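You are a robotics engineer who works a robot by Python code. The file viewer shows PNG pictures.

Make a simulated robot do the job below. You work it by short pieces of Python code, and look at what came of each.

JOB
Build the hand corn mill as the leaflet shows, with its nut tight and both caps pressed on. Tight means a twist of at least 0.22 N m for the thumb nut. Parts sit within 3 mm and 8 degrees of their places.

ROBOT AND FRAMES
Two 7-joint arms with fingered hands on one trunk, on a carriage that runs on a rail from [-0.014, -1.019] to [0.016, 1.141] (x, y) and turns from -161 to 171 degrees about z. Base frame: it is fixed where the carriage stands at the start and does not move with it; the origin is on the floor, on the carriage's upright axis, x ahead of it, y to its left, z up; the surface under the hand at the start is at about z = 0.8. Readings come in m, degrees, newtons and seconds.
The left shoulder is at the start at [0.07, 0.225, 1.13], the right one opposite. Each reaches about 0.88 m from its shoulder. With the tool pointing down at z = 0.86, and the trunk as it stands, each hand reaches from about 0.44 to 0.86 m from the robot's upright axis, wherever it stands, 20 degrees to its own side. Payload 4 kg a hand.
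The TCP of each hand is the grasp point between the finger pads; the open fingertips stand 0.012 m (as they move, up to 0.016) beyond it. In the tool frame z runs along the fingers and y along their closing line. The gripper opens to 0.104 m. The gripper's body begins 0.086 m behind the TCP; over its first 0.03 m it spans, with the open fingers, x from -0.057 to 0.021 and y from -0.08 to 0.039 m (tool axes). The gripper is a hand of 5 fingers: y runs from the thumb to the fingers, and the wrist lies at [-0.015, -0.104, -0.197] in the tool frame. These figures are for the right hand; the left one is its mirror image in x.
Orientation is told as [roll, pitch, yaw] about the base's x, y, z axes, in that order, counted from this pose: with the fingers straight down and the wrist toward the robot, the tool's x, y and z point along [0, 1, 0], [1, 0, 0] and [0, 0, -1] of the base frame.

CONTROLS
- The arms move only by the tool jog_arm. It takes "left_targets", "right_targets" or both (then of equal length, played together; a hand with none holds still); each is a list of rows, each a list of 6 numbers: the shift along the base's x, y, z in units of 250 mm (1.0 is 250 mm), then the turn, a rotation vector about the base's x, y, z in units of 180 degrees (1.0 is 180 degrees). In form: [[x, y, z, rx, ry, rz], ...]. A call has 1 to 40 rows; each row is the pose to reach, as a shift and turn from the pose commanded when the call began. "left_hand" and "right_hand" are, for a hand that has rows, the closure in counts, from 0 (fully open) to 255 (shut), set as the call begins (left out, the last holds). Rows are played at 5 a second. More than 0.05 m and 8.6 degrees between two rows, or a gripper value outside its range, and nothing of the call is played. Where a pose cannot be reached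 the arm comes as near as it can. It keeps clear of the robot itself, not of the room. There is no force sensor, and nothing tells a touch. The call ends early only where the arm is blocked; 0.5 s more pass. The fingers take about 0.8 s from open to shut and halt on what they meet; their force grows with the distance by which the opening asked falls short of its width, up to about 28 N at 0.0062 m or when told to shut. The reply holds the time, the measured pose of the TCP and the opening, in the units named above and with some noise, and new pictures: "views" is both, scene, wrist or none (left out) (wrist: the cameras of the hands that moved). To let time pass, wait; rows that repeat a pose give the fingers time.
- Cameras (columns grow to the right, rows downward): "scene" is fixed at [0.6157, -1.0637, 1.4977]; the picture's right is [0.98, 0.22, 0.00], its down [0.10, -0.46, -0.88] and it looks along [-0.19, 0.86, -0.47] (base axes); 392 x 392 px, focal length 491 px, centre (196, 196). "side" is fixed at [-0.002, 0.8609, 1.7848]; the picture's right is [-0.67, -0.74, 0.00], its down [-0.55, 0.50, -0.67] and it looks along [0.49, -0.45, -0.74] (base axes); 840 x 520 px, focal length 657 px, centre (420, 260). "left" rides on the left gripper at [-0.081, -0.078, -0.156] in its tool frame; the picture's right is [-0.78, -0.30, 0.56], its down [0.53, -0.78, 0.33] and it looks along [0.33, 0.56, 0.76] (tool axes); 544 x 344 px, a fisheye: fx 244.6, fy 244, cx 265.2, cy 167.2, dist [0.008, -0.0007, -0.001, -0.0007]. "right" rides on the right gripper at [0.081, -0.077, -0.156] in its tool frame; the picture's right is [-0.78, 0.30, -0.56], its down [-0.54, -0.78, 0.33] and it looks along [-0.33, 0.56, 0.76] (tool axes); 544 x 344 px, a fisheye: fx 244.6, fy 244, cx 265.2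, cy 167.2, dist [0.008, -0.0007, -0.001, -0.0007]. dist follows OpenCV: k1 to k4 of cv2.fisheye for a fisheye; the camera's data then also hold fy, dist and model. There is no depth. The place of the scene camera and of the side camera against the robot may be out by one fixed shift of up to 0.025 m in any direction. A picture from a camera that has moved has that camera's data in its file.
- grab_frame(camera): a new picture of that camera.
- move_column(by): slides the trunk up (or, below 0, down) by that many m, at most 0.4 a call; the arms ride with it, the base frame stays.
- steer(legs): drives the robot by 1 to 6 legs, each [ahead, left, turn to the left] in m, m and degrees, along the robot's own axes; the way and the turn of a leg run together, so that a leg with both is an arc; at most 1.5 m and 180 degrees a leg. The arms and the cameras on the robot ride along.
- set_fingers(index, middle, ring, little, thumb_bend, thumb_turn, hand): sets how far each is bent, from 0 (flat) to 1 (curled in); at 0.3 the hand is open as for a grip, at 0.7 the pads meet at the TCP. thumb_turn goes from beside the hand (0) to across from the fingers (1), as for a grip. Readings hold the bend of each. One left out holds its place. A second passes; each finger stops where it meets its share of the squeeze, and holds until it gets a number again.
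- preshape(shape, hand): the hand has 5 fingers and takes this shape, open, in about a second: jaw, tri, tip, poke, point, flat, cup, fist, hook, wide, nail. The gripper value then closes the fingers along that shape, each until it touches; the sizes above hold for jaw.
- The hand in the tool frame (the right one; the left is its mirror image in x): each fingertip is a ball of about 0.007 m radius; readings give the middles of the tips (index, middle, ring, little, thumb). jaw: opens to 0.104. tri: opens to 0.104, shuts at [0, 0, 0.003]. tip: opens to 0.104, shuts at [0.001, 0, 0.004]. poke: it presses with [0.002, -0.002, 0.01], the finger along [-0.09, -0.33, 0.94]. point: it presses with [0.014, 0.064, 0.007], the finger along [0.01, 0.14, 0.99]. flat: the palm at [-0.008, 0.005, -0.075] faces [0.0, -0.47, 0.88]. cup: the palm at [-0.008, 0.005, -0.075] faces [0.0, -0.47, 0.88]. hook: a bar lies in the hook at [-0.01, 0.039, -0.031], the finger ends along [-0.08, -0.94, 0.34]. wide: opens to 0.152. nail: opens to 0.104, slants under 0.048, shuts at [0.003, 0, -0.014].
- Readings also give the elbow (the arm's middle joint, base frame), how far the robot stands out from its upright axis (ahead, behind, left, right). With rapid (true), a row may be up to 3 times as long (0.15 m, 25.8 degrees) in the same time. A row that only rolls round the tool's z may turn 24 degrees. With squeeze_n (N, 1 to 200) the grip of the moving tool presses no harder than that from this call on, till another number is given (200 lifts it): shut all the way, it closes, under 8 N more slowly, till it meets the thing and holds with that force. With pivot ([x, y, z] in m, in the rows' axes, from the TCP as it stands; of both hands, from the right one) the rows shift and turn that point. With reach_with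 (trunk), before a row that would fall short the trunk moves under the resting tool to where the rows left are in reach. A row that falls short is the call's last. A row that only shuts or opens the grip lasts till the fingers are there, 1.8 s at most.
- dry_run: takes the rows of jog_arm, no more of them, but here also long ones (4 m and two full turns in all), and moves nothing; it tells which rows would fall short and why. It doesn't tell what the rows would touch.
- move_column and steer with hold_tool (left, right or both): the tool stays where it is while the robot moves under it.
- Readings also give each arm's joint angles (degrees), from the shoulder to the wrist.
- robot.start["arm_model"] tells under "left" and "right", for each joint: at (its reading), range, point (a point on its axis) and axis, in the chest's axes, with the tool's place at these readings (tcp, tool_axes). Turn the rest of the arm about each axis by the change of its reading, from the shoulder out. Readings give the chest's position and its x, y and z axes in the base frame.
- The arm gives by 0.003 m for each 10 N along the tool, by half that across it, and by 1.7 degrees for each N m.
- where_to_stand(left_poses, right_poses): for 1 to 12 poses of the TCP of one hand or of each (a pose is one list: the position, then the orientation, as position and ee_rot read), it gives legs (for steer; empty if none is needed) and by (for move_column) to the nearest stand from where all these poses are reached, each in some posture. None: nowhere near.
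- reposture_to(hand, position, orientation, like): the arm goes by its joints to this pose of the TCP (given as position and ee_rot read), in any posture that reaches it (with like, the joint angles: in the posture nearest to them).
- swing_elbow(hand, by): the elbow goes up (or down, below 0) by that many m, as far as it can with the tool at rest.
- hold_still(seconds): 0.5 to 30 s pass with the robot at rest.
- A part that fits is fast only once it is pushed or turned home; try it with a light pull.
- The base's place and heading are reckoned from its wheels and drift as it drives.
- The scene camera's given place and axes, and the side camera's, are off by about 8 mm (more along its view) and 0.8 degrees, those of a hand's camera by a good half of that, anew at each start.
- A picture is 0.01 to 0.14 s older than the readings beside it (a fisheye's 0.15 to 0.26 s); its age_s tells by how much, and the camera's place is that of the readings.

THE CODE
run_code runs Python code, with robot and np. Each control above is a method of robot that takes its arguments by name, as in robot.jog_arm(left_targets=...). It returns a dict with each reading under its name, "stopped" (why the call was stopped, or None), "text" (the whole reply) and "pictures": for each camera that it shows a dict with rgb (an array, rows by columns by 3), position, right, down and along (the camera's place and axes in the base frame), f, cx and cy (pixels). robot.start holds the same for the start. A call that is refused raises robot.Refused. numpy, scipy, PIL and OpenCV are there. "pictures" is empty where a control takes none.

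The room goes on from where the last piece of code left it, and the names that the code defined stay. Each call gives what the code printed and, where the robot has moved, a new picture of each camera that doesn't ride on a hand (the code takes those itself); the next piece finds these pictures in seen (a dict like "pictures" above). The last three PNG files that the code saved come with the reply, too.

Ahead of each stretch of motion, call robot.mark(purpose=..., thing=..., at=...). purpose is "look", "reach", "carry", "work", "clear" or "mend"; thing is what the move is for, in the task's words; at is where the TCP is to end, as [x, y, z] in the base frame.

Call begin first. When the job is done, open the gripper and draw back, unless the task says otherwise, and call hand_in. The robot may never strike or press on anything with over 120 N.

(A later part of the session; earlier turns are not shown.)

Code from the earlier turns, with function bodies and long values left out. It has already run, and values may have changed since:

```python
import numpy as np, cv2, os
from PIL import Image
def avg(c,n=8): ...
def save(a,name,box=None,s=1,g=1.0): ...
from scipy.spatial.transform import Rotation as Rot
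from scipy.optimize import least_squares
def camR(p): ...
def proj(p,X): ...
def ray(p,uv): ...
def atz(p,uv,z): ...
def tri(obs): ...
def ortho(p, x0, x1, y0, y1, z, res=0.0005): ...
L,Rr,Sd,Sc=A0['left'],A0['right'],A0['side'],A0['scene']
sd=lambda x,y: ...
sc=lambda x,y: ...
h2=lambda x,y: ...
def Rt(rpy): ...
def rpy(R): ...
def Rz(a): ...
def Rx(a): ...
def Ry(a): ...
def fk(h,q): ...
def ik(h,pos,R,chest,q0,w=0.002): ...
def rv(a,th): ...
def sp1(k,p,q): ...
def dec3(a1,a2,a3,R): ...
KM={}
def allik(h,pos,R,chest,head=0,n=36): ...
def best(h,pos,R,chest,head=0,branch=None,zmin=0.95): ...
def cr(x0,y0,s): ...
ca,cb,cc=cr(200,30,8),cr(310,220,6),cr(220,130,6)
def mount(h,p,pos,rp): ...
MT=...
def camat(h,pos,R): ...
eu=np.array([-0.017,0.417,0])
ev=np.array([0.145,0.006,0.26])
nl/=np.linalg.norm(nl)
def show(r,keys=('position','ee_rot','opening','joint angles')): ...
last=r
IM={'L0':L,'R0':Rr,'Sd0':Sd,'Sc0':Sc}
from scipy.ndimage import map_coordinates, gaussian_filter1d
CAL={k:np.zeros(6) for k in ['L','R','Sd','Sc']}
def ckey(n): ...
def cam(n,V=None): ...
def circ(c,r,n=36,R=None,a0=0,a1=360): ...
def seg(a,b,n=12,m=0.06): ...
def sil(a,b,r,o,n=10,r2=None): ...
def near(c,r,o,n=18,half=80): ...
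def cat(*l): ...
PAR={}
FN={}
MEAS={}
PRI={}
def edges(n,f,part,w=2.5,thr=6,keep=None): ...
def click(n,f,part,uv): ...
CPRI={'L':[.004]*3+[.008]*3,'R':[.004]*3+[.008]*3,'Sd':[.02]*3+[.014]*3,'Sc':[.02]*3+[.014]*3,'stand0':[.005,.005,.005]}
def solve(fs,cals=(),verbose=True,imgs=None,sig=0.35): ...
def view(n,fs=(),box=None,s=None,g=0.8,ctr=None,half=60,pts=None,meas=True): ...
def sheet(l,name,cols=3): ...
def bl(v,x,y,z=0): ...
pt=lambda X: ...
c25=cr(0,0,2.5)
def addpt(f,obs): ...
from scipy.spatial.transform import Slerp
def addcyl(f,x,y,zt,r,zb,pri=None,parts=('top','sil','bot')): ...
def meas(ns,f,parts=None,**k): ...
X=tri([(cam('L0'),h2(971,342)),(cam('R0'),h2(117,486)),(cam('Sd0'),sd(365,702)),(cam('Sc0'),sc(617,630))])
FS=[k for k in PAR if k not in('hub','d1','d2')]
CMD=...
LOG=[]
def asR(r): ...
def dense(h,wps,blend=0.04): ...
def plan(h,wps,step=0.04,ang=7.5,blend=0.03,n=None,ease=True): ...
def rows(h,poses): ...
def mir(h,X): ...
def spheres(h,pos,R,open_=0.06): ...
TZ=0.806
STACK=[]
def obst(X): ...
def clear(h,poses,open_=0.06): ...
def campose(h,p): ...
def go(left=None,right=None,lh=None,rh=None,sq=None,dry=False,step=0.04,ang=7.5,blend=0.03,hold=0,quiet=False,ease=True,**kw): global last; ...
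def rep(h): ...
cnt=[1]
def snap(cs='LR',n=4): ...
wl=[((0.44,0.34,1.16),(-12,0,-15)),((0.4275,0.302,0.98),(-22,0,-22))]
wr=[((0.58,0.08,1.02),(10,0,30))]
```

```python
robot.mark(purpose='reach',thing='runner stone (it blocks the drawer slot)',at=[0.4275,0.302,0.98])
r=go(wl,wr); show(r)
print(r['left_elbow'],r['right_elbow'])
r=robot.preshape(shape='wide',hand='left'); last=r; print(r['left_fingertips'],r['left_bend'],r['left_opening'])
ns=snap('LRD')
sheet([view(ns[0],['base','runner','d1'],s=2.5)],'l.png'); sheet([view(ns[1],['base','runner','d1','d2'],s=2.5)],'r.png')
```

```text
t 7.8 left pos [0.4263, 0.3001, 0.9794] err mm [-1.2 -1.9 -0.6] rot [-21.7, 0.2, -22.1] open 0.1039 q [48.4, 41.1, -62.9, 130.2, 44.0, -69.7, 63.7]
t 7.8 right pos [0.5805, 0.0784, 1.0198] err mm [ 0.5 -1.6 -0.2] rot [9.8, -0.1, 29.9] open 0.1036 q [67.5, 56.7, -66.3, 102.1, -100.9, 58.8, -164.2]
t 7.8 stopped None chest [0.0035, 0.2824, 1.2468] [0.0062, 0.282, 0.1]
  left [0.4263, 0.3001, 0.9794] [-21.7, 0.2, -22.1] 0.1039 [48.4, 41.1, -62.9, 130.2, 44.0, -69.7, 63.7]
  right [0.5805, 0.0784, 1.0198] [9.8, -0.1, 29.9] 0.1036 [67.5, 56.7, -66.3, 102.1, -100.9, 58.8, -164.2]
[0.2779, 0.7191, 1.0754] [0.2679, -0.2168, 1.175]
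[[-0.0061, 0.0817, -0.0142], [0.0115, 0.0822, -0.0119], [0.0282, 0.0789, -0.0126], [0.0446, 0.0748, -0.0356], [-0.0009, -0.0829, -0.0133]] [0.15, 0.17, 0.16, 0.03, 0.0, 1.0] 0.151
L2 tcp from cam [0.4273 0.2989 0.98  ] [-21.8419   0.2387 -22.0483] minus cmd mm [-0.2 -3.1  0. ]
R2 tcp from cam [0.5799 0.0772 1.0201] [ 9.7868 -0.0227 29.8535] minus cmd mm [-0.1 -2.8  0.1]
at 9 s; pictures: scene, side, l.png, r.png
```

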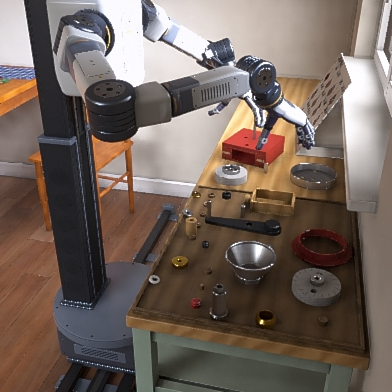

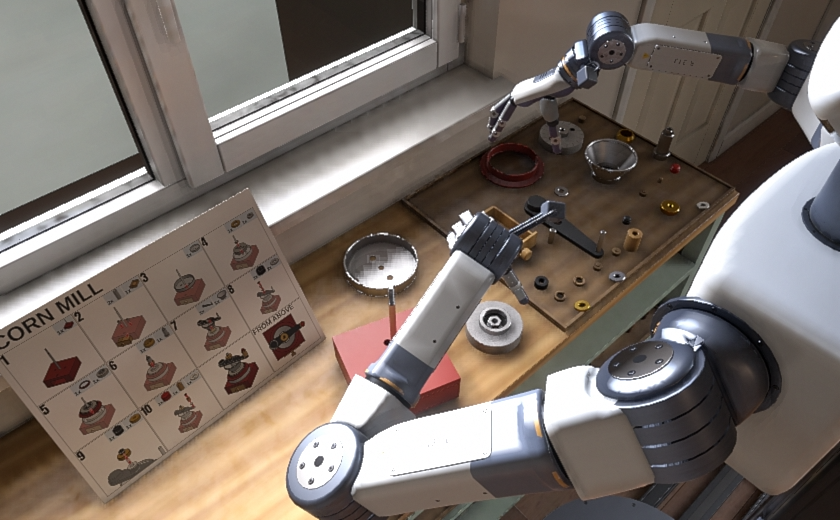

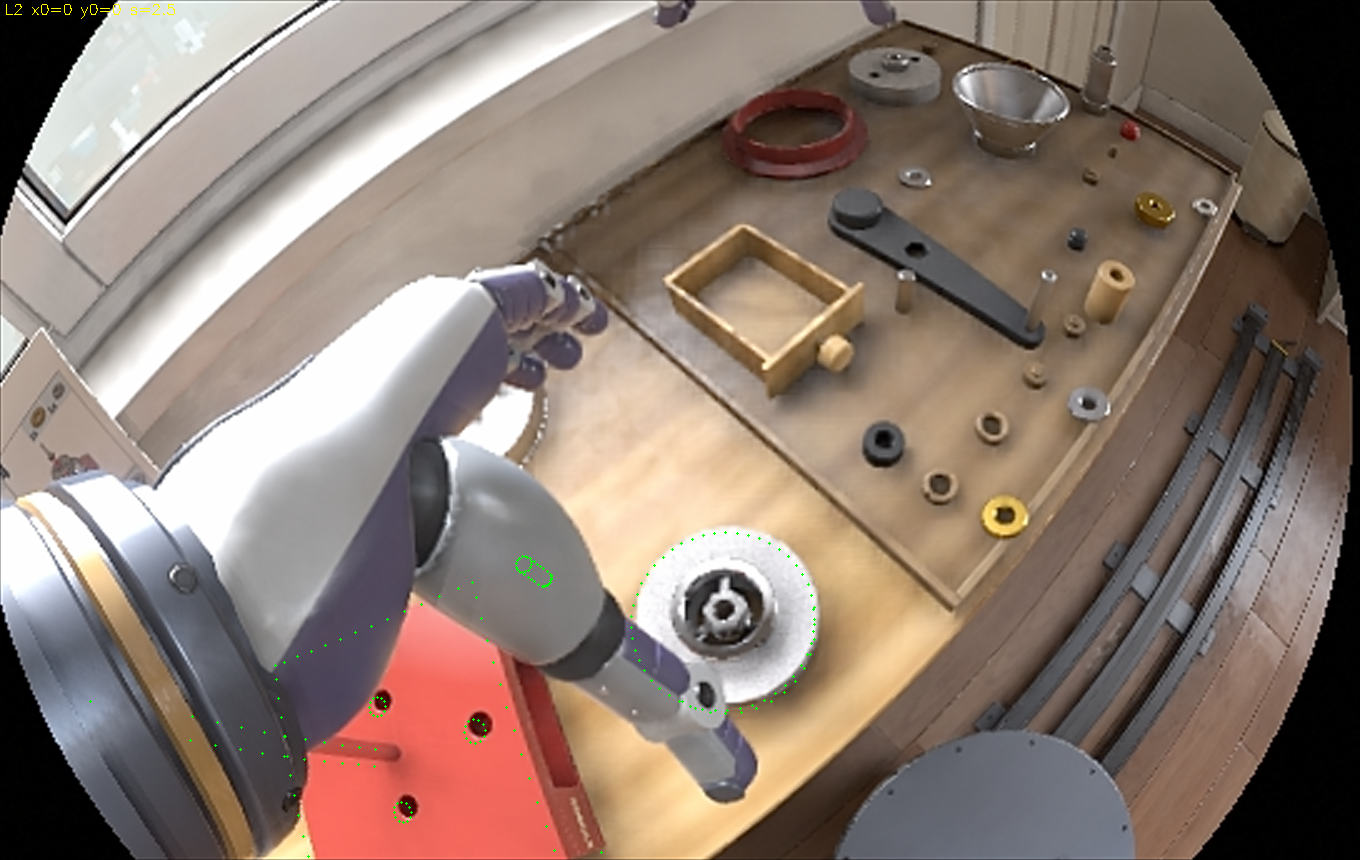

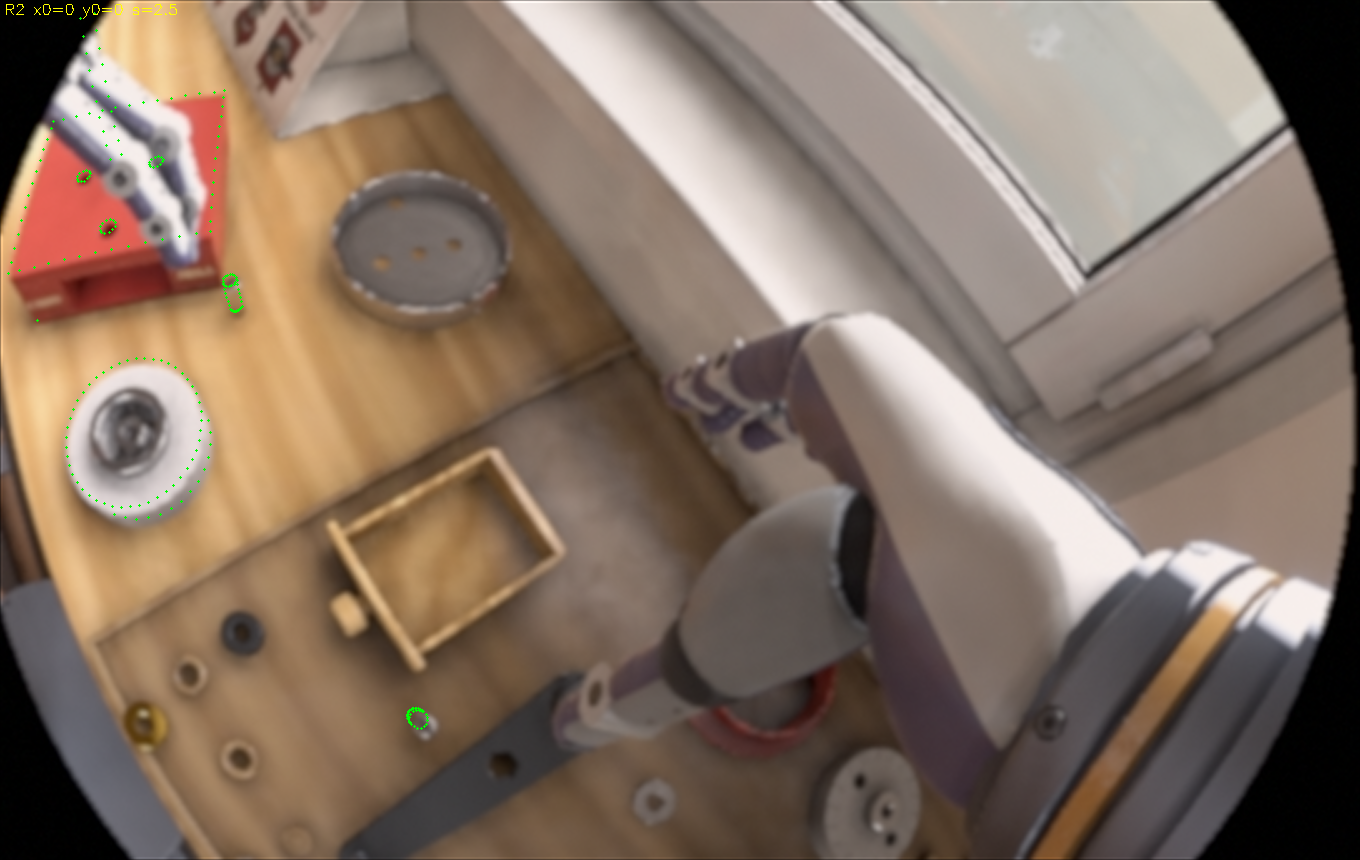

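```python
CAL['stand1']=np.zeros(3); CPRI['stand1']=[.002,.003,.002]
def cam(n,V=None):
    V=V or {}; p=dict(IM[n]); k=ckey(n); c=V.get('cal'+k,CAL[k]); R=camR(p); pos=np.array(p['position'])+R@c[:3]; R=R@Rot.from_rotvec(c[3:]).as_matrix()
    if n in('L0','R0','L1','R1'):
        s=V.get('calstand'+n[1],CAL['stand'+n[1]]); Z=rv([0,0,1],s[2]); pos=Z@pos+[s[0],s[1],0]; R=Z@R
    if n in CAL:
        c=V.get('cal'+n,CAL[n]); pos=pos+c[:3]; R=Rot.from_rotvec(c[3:]).as_matrix()@R
    p.update(position=pos,right=R[:,0],down=R[:,1],along=R[:,2]); return p
def free(n,t=0.0004,a=0.0007):
    CAL.setdefault(n,np.zeros(6)); CPRI[n]=[t]*3+[a]*3
def zoom(n,X,half=20,s=12,fs=()): return view(n,fs,ctr=X,half=half,s=s,pts=[X],meas=True)
for n in ['L0','R0','L1','R1','L2','R2']: free(n)
for f,d in {'p_crankhole':{'L2':(916,249),'R2':(502,765)},'p_spacer':{'L2':(884,440),'R2':(241,632)},'p_pan':{'R2':(419,253)},'p_pan2':{'R2':(455,244)},'p_pan3':{'R2':(381,264)},
  'p_bed':{'L2':(896,56),'R2':(886,812)},'p_grip':{'L2':(1115,272)},'p_sleeve':{'L2':(1104,49)},'p_leafTR':{'L2':(43,329)},'p_leafBR':{'R2':(279,137)}}.items():
    for n,uv in d.items(): click(n,f,'p',c25(*uv))
click('L2','base','h1c',c25(381,700)); click('L2','base','h2c',c25(407,806)); click('L2','base','h3c',c25(480,723))
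FN['base'].update(h1c=lambda v,o:pt(bl(v,v[5],0)),h2c=lambda v,o:pt(bl(v,-v[5],0)),h3c=lambda v,o:pt(bl(v,0,-v[7])))
click('R2','base','h2c',c25(84,177)); click('R2','base','h3c',c25(108,229)); click('R2','base','cBR',c25(226,95))
CS=lambda:[k for k in CAL]
solve(FS,CS(),sig=0.7,verbose=False)
meas(['L2'],'base',['h1','h2','h3'],w=2); meas(['R2'],'base',['h2','h3'],w=2); meas(['L2','R2'],'runner',['top'],w=3,keep=lambda uv,P:not(uv[0]<292 and uv[1]>245 and uv[0]>200))
solve(FS,CS())
sheet([view('L2',['base'],box=(100,220,260,344),s=4),view('L2',['runner','hub'],box=(230,190,350,314),s=4),view('R2',['base','d1'],box=(0,20,124,144),s=4),view('R2',['runner'],box=(0,120,124,244),s=4)],'a.png',2)
```

```text
calL [ 0.0047  0.0034 -0.0018  0.0002 -0.0004  0.0036] +- [1.7087 2.1043 1.3956 1.9076 1.7689 2.4418]
calR [ 0.0064 -0.0055 -0.0003 -0.0053  0.0079 -0.0048] +- [2.0798 2.0043 1.5524 2.3255 2.4321 2.4857]
calSd [-0.002   0.0057  0.019  -0.0007 -0.0001  0.0019] +- [2.7052 3.2342 3.0605 1.8123 2.284  2.3152]
calSc [ 0.0047  0.0095 -0.0063 -0.0054  0.0027 -0.003 ] +- [4.6473 3.4247 4.8011 1.8017 2.9074 2.0184]
calstand0 [ 0.0006 -0.0002 -0.0003] +- [0.773  0.9501 1.0373]
calstand1 [ 0.0006 -0.0029 -0.0011] +- [1.0708 1.2479 1.0457]
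calL0 [ 0.0001  0.      0.     -0.0002 -0.     -0.    ] +- [0.375  0.3765 0.3369 0.646  0.6376 0.6582]
calR0 [-0.0001 -0.     -0.0001 -0.      0.0001  0.0001] +- [0.3751 0.3768 0.3678 0.6454 0.6648 0.6547]
calL1 [-0.0001  0.     -0.0002  0.0002  0.0001  0.0001] +- [0.3763 0.3765 0.3727 0.6434 0.6522 0.6535]
calR1 [ 0.0001 -0.0001  0.0002  0.0002 -0.0001 -0.0002] +- [0.3746 0.3768 0.37   0.6495 0.6532 0.6565]
calL2 [-0.      0.      0.0001  0.     -0.0001 -0.0001] +- [0.3896 0.395  0.3679 0.6585 0.6802 0.6475]
calR2 [-0.      0.     -0.     -0.0002 -0.0001  0.0001] +- [0.3866 0.3947 0.3648 0.6686 0.6796 0.6469]
base [ 0.475   0.4859  0.8652 -0.3164  0.0798  0.0311  0.0059  0.0579  0.0064  0.0047  1.0451  0.808 ] +- [1.8773 1.705  2.5668 3.1242 0.2455 0.1317 0.0679 0.2131 0.088  0.0927 2.3971 2.7636]
p_crankhole [0.5203 0.0099 0.8229] +- [1.9181 1.4642 2.6762]
p_bed [ 0.6921 -0.2097  0.8457] +- [2.53   2.1386 2.6556]
p_spacer [0.4376 0.1564 0.8248] +- [1.7066 1.2478 2.6638]
p_pan [0.6789 0.3464 0.8058] +- [2.0759 1.9139 2.7719]
p_pan2 [0.7095 0.3422 0.8071] +- [2.1461 1.9803 2.8436]
p_pan3 [0.6475 0.3499 0.8062] +- [2.024  1.8558 2.7577]
p_sleeve [ 0.5044 -0.3336  0.8866] +- [2.4738 2.1623 2.5779]
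p_grip [ 0.3829 -0.0493  0.8526] +- [1.8837 1.42   2.6131]
p_leafTR [0.7667 0.5321 1.0665] +- [2.3932 2.3925 2.4674]
p_leafBR [0.6193 0.5277 0.8054] +- [2.1843 2.1139 2.8111]
runner [0.4287 0.2951 0.8293 0.0499 0.8045] +- [1.6842 1.3029 2.5894 0.166  2.6386]
{'Sd0': (126, 0.12), 'Sc0': (30, 0.09), 'L0': (155, 0.12), 'L1': (152, 0.14), 'R1': (105, 0.22), 'R0': (16, 0.11), 'Sd1': (113, 0.13), 'Sc1': (160, 0.13), 'L2': (90, 0.19), 'R2': (91, 0.2)}
at 9 s; pictures: a.png
```

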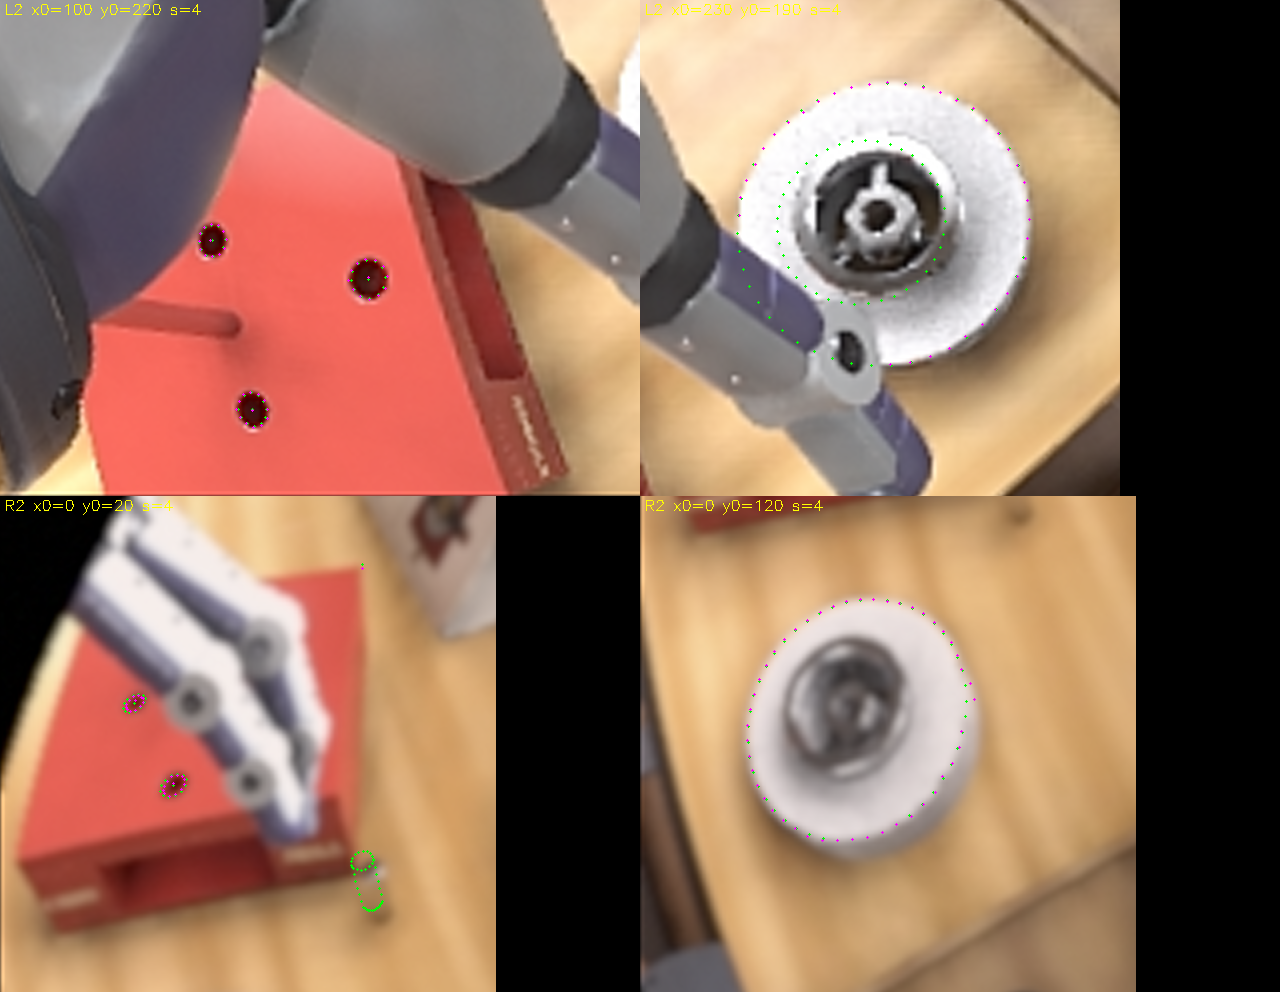

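```python
def tips(n,h=None,rd=None):
    h=h or {'L':'left','R':'right'}[n[0]]; p,R=campose(h,IM[n]); rd=rd or IM[n]['read']
    return p+np.array(rd[h+'_fingertips'])@R.T
def ball(c,r,o,n=24):
    d=np.array(o)-c; d/=np.linalg.norm(d); a=np.cross(d,[0.1,0.2,1]); a/=np.linalg.norm(a); return circ(c,r,n,np.array([a,np.cross(d,a),d]).T)
def vtips(n,T,half=40,s=7,i=None):
    o=cam(n)['position']; PAR['_t']=np.zeros(1); FN['_t']={'a':lambda v,o:cat(*[ball(t,0.007,o) for t in T])}
    return view(n,['_t'],ctr=T[i] if i is not None else T.mean(0),half=half,s=s,pts=T)
TL=tips('L2'); TR=tips('R2')
sheet([vtips('L2',TL,25,10,0),vtips('L2',TL,25,10,4),vtips('R2',TR,25,10,0),vtips('R2',TR,25,10,4),vtips('R2',TL,25,10,0),vtips('Sd2',TL,25,10,4),vtips('Sd2',TR,25,10,0),vtips('Sd2',TR,25,10,4),vtips('L2',TR,25,10,4)],'a.png')
```

```text
at 9 s; pictures: a.png
```

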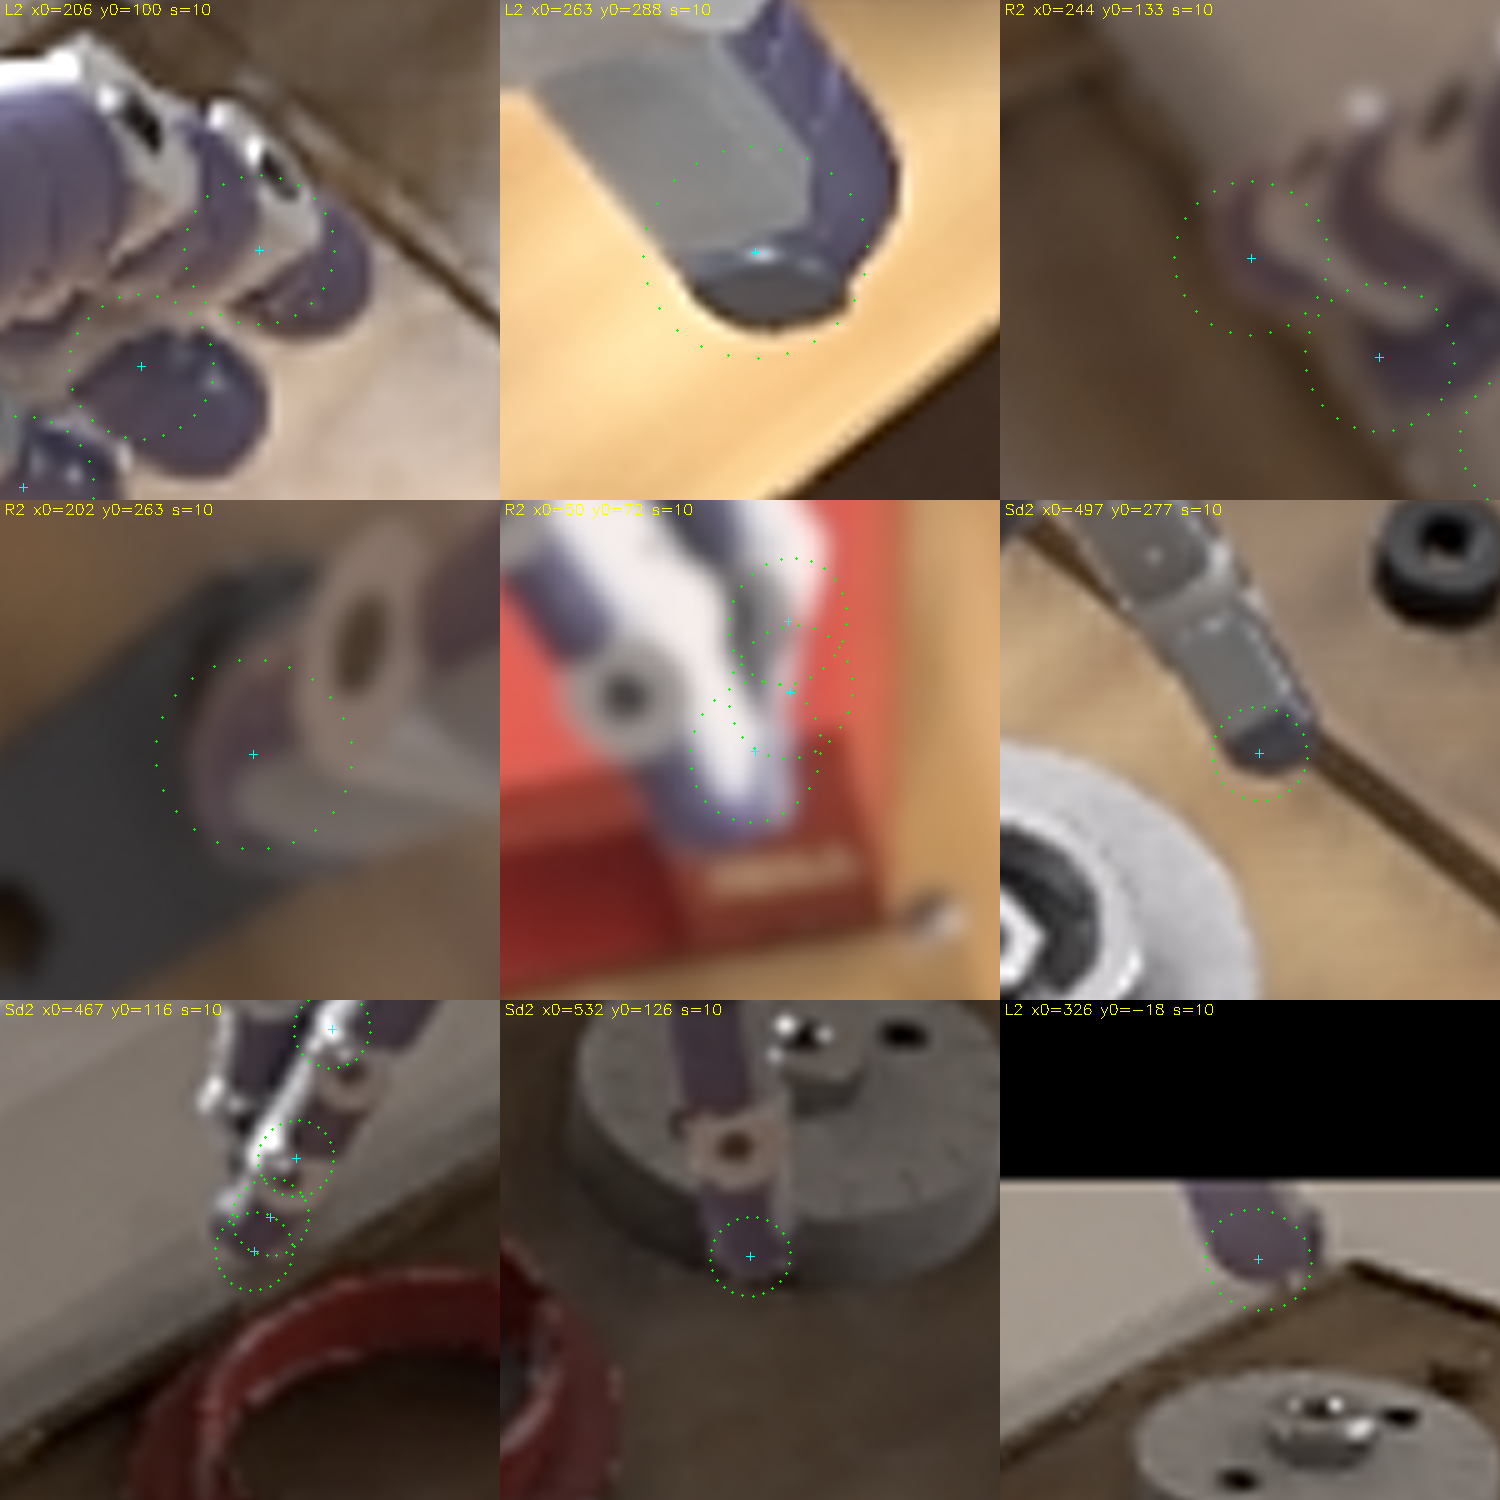

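```python
for h,n in(('left','L2'),('right','R2')):
    p,R=campose(h,IM[n]); CMD[h]=(p,R)
TZ=0.8045
wl=[((0.4287,0.2951,0.93),(-22,0,-22)),((0.4287,0.2951,0.832),None)]
print(clear('left',plan('left',wl),0.082))
robot.mark(purpose='reach',thing='runner stone',at=[0.4287,0.2951,0.826])
r=go(wl,step=0.03)
ns=snap('LRD')
TL=tips(ns[0])
sheet([view(ns[0],['base','runner','d1'],s=2.5,pts=TL)],'l.png'); sheet([view(ns[1],['runner'],ctr=PAR['runner'][:3],half=60,s=6,pts=TL),view(ns[2],['runner'],ctr=PAR['runner'][:3],half=60,s=6,pts=TL)],'r.png')
```

```text
{'table': (0.011, 5, 18)}
t 10.7 left pos [0.4284, 0.2956, 0.8314] err mm [-0.3  0.5 -0.6] rot [-22.1, -0.5, -22.1] open 0.1521 q [33.4, 39.4, -69.8, 115.7, 27.1, -50.4, 59.7]
L3 tcp from cam [0.4281 0.2963 0.8326] [-22.1087  -0.4671 -22.0644] minus cmd mm [-0.6  1.2  0.6]
R3 tcp from cam [0.5803 0.0771 1.0198] [ 9.8015 -0.0042 29.8497] minus cmd mm [ 0.3 -0.1 -0.3]
at 11 s; pictures: scene, side, l.png, r.png
```

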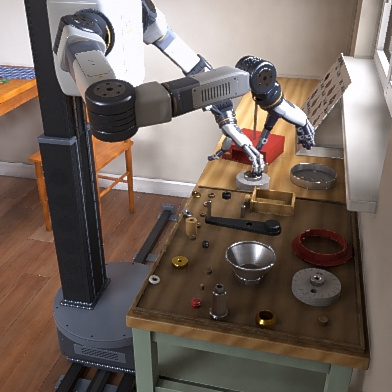

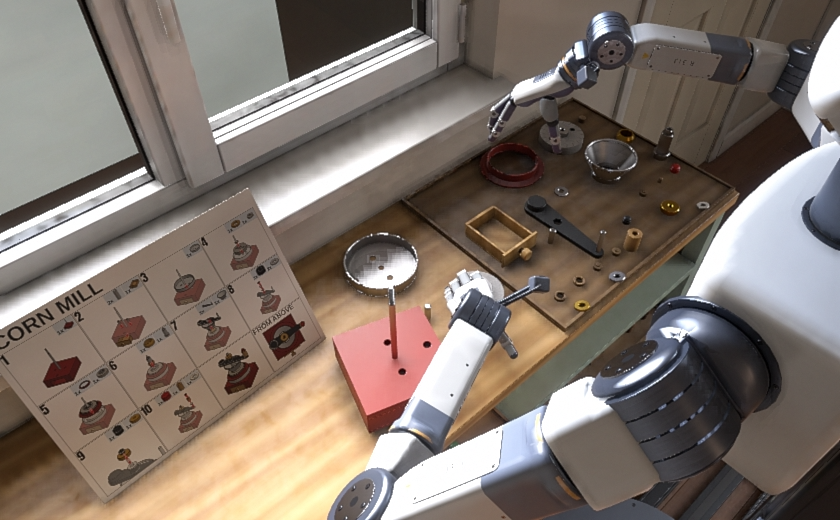

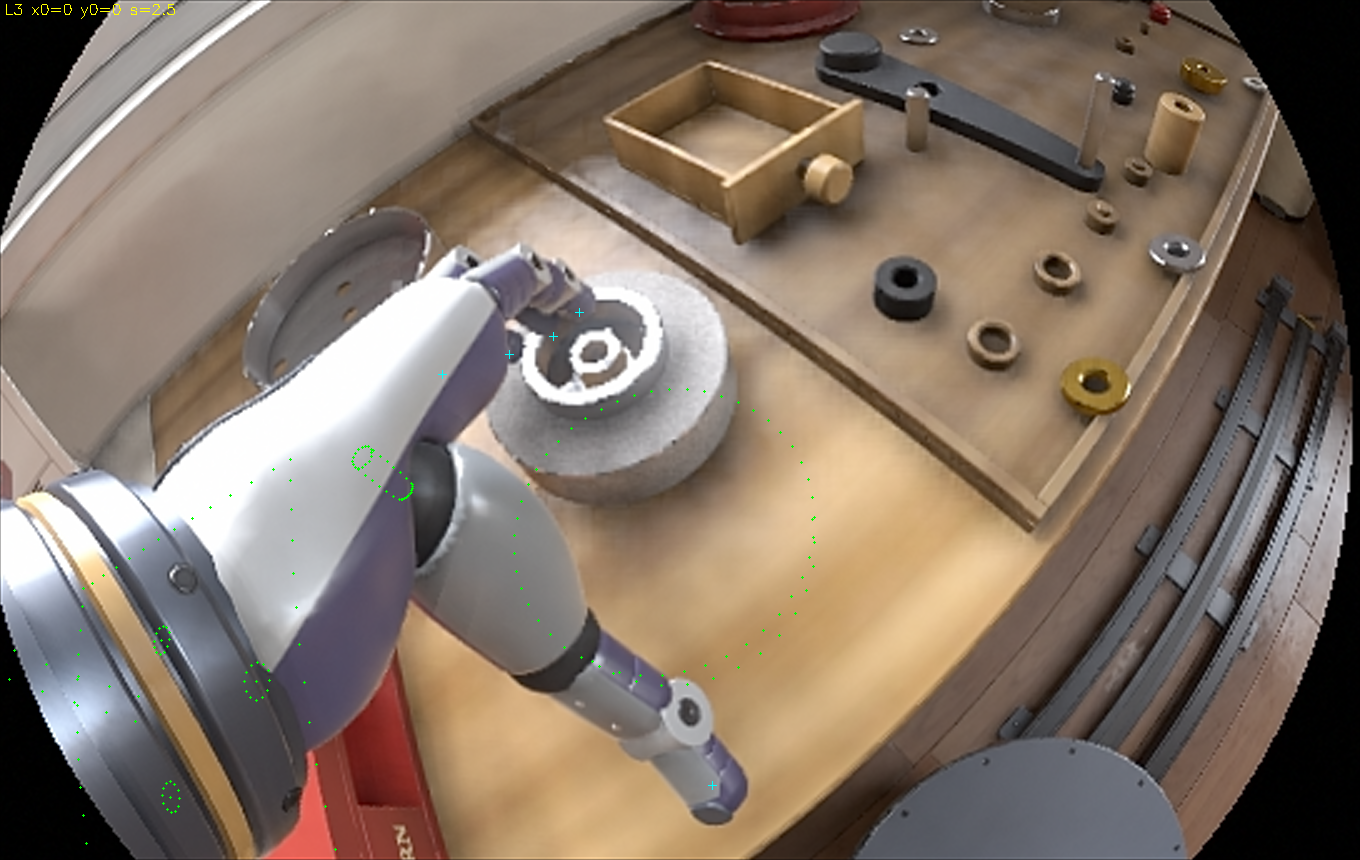

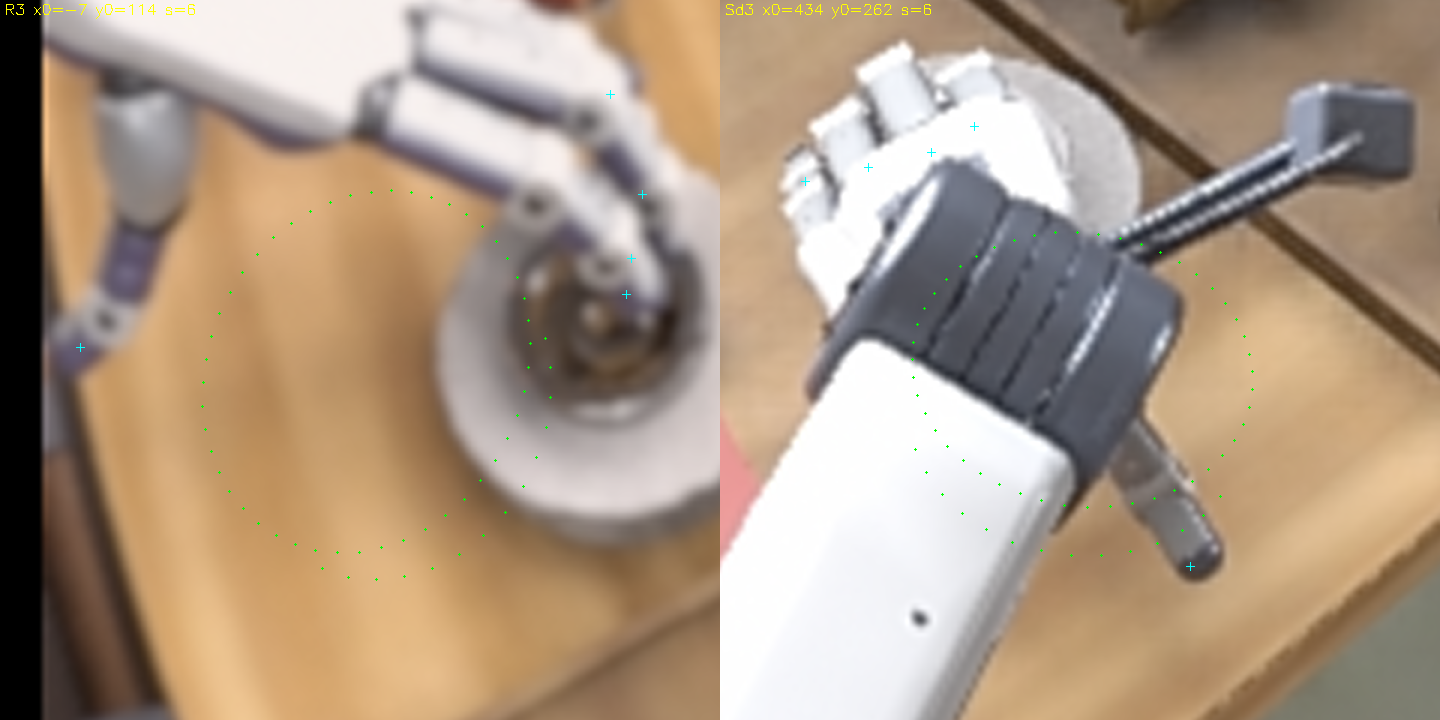

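```python
print(last['text'])
sv=CMD['left']; CMD['left']=campose('left',IM['L2'])
for p_,R_ in plan('left',wl,0.03): print(p_,rpy(R_))
print(np.array(rows('left',plan('left',wl,0.03))))
CMD['left']=sv
ns=snap('LRC',3)
sheet([view(ns[0],box=(170,80,310,220),s=6),view(ns[1],box=(40,100,160,220),s=7),view(ns[2],box=(200,120,290,210),s=9)],'a.png',2)
```

```text
time: 10.7
left_position: [0.4284, 0.2956, 0.8314]
left_ee_rot: [-22.1, -0.5, -22.1]
left_opening: 0.1521
left_shape: wide
left_bend: [0.14, 0.16, 0.11, 0.0, 0.0, 1.0]
left_fingertips: [[-0.0061, 0.0817, -0.0142], [0.009, 0.0822, -0.0128], [0.0279, 0.085, -0.018], [0.0454, 0.0777, -0.0383], [0.0004, -0.0828, -0.0153]]
left_joint angles: [33.4, 39.4, -69.8, 115.7, 27.1, -50.4, 59.7]
left_elbow: [0.229, 0.7107, 1.0223]
right_position: [0.5807, 0.0784, 1.0194]
right_ee_rot: [9.8, -0.1, 29.9]
right_opening: 0.1036
right_shape: jaw
right_bend: [0.3, 0.3, 0.3, 0.3, 0.3, 0.97]
right_fingertips: [[0.0051, 0.0586, 0.0029], [-0.0115, 0.059, 0.0043], [-0.028, 0.0583, 0.0002], [-0.0433, 0.0572, -0.0192], [0.0001, -0.059, 0.0017]]
right_joint angles: [67.5, 56.6, -66.3, 102.1, -101.0, 58.7, -164.1]
right_elbow: [0.2679, -0.2168, 1.175]
left joints allow a turn about the tool's z of: [30.0, -80.0]
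trunk travel left (down, up): [-0.742, 0.198]
robot x, y, heading: [0.0062, 0.282, 0.1]
stands out: [0.658, 0.228, 1.08, 1.524]
chest position: [0.0044, 0.2821, 1.2485]
chest axes: [[1.0, 0.003, -0.0003], [-0.003, 1.0, 0.0], [0.0003, 0.0, 1.0]]
[0.4277 0.2979 0.9667] [-21.8839   0.1752 -22.0355]
[0.4283 0.2961 0.9401] [-21.9576   0.0639 -22.013 ]
[0.4287 0.2952 0.9134] [-21.9951   0.0074 -22.0015]
[0.4287 0.2951 0.8867] [-22.   0. -22.]
[0.4287 0.2951 0.86  ] [-22.   0. -22.]
[0.4287 0.2951 0.8413] [-22.   0. -22.]
[0.4287 0.2951 0.832 ] [-22.   0. -22.]
[[ 0.0015 -0.0041 -0.0532 -0.0003 -0.0002  0.0001]
 [ 0.0041 -0.0113 -0.1597 -0.001  -0.0007  0.0002]
 [ 0.0054 -0.0149 -0.2664 -0.0013 -0.0009  0.0003]
 [ 0.0056 -0.0154 -0.3732 -0.0013 -0.0009  0.0003]
 [ 0.0056 -0.0154 -0.48   -0.0013 -0.0009  0.0003]
 [ 0.0056 -0.0154 -0.5548 -0.0013 -0.0009  0.0003]
 [ 0.0056 -0.0154 -0.5922 -0.0013 -0.0009  0.0003]]
L4 tcp from cam [0.4281 0.2963 0.8326] [-22.1087  -0.4671 -22.0644] minus cmd mm [-0.6  1.2  0.6]
R4 tcp from cam [0.5803 0.0771 1.0198] [ 9.8015 -0.0042 29.8497] minus cmd mm [ 0.3 -0.1 -0.3]
at 11 s; pictures: a.png
```

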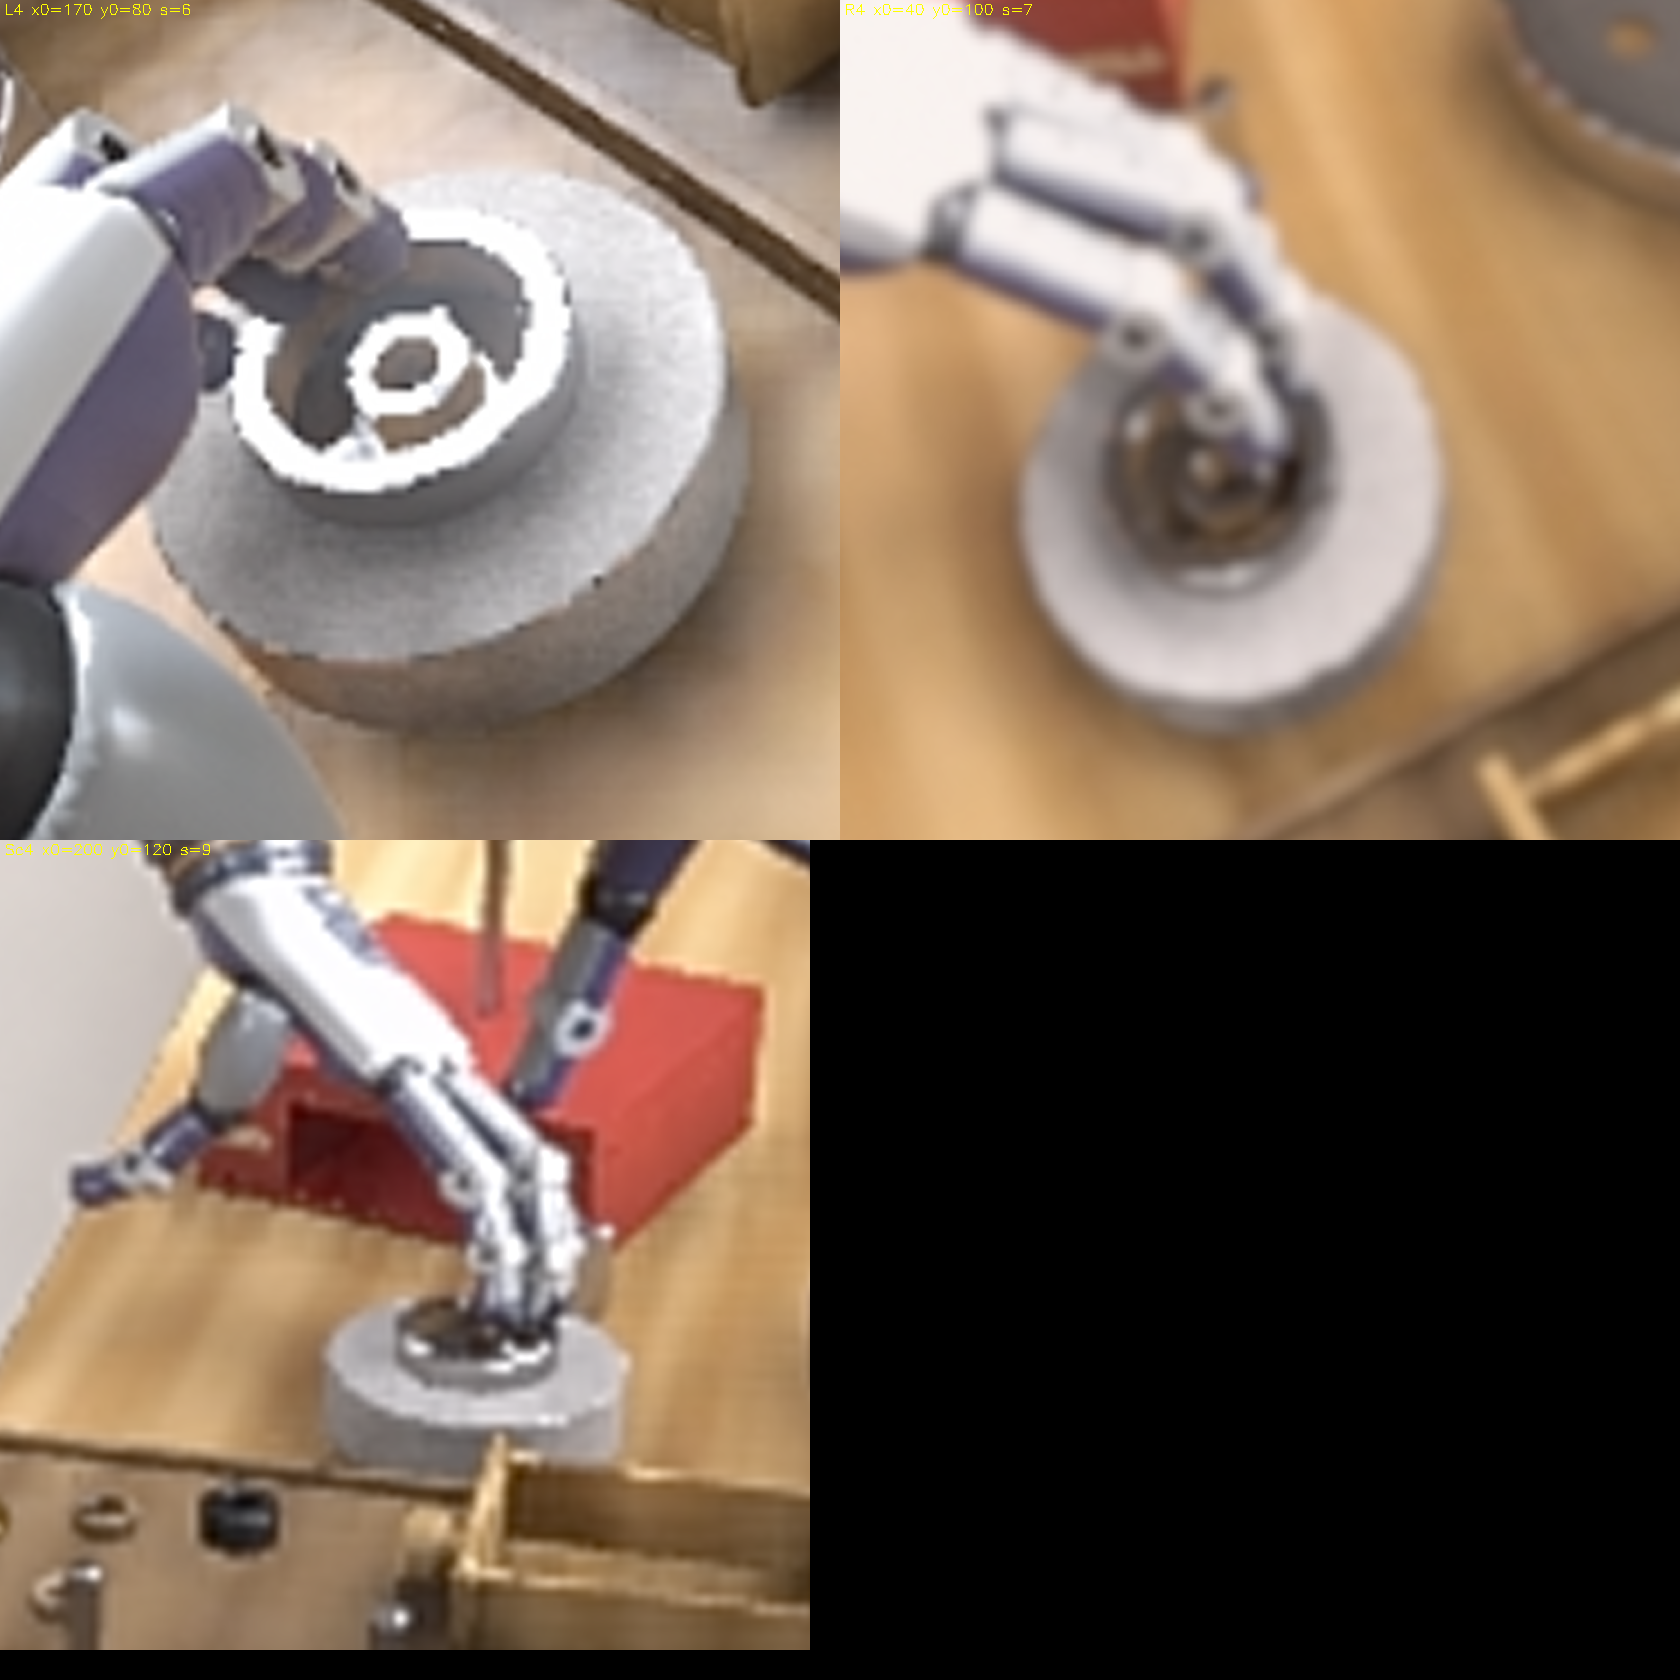

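```python
X=tri([(cam('L4'),cr(170,80,6)(410,362)),(cam('R4'),cr(40,100,7)(1222-840,478))]); print(X)
c=atz(cam('R4'),cr(40,100,7)(1232-840,495),0.8293); print(c)
addcyl('runner2',c[0],c[1],0.8293,0.0499,0.8045,parts=('top','bot'),pri=[.02,.02,.01,.0003,.01])
addcyl('hub2',c[0],c[1],0.838,0.0255,0.829,parts=('top',))
for it in range(2):
    meas(['L4','R4'],'runner2',['top'],w=3-it); meas(['L4'],'runner2',['bot'],w=3-it); meas(['L4'],'hub2',w=3-it); solve(['runner2','hub2'])
print(PAR['runner2'][:2]-PAR['runner'][:2])
sheet([view('L4',['runner2','hub2'],box=(170,80,310,220),s=5),view('R4',['runner2','hub2','d1'],box=(40,100,160,220),s=6),view('L4',['base'],box=(100,220,240,344),s=5),view('R4',['base'],box=(0,20,120,140),s=6)],'a.png',2)
```

```text
(array([0.4968, 0.2681, 0.8331]), [np.float64(0.00048024711113758725), np.float64(0.0004802471111374016)])
[0.497  0.2647 0.8293]
runner2 [0.4972 0.2683 0.829  0.0501 0.8024] +- [0.12   0.1589 0.2746 0.088  0.4459]
hub2 [0.4982 0.2653 0.8382 0.0255 0.829 ] +- [ 8.0751  2.2933  8.6839  1.3257 10.    ]
{'L4': (74, 0.77), 'R4': (45, 0.12)}
runner2 [0.4974 0.2691 0.8279 0.0501 0.8015] +- [0.1177 0.0917 0.2021 0.0708 0.3986]
hub2 [0.4988 0.2655 0.8382 0.0252 0.829 ] +- [ 8.1098  2.2864  8.6847  1.3117 10.    ]
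{'L4': (82, 0.41), 'R4': (43, 0.21)}
[ 0.0687 -0.026 ]
at 11 s; pictures: a.png
```

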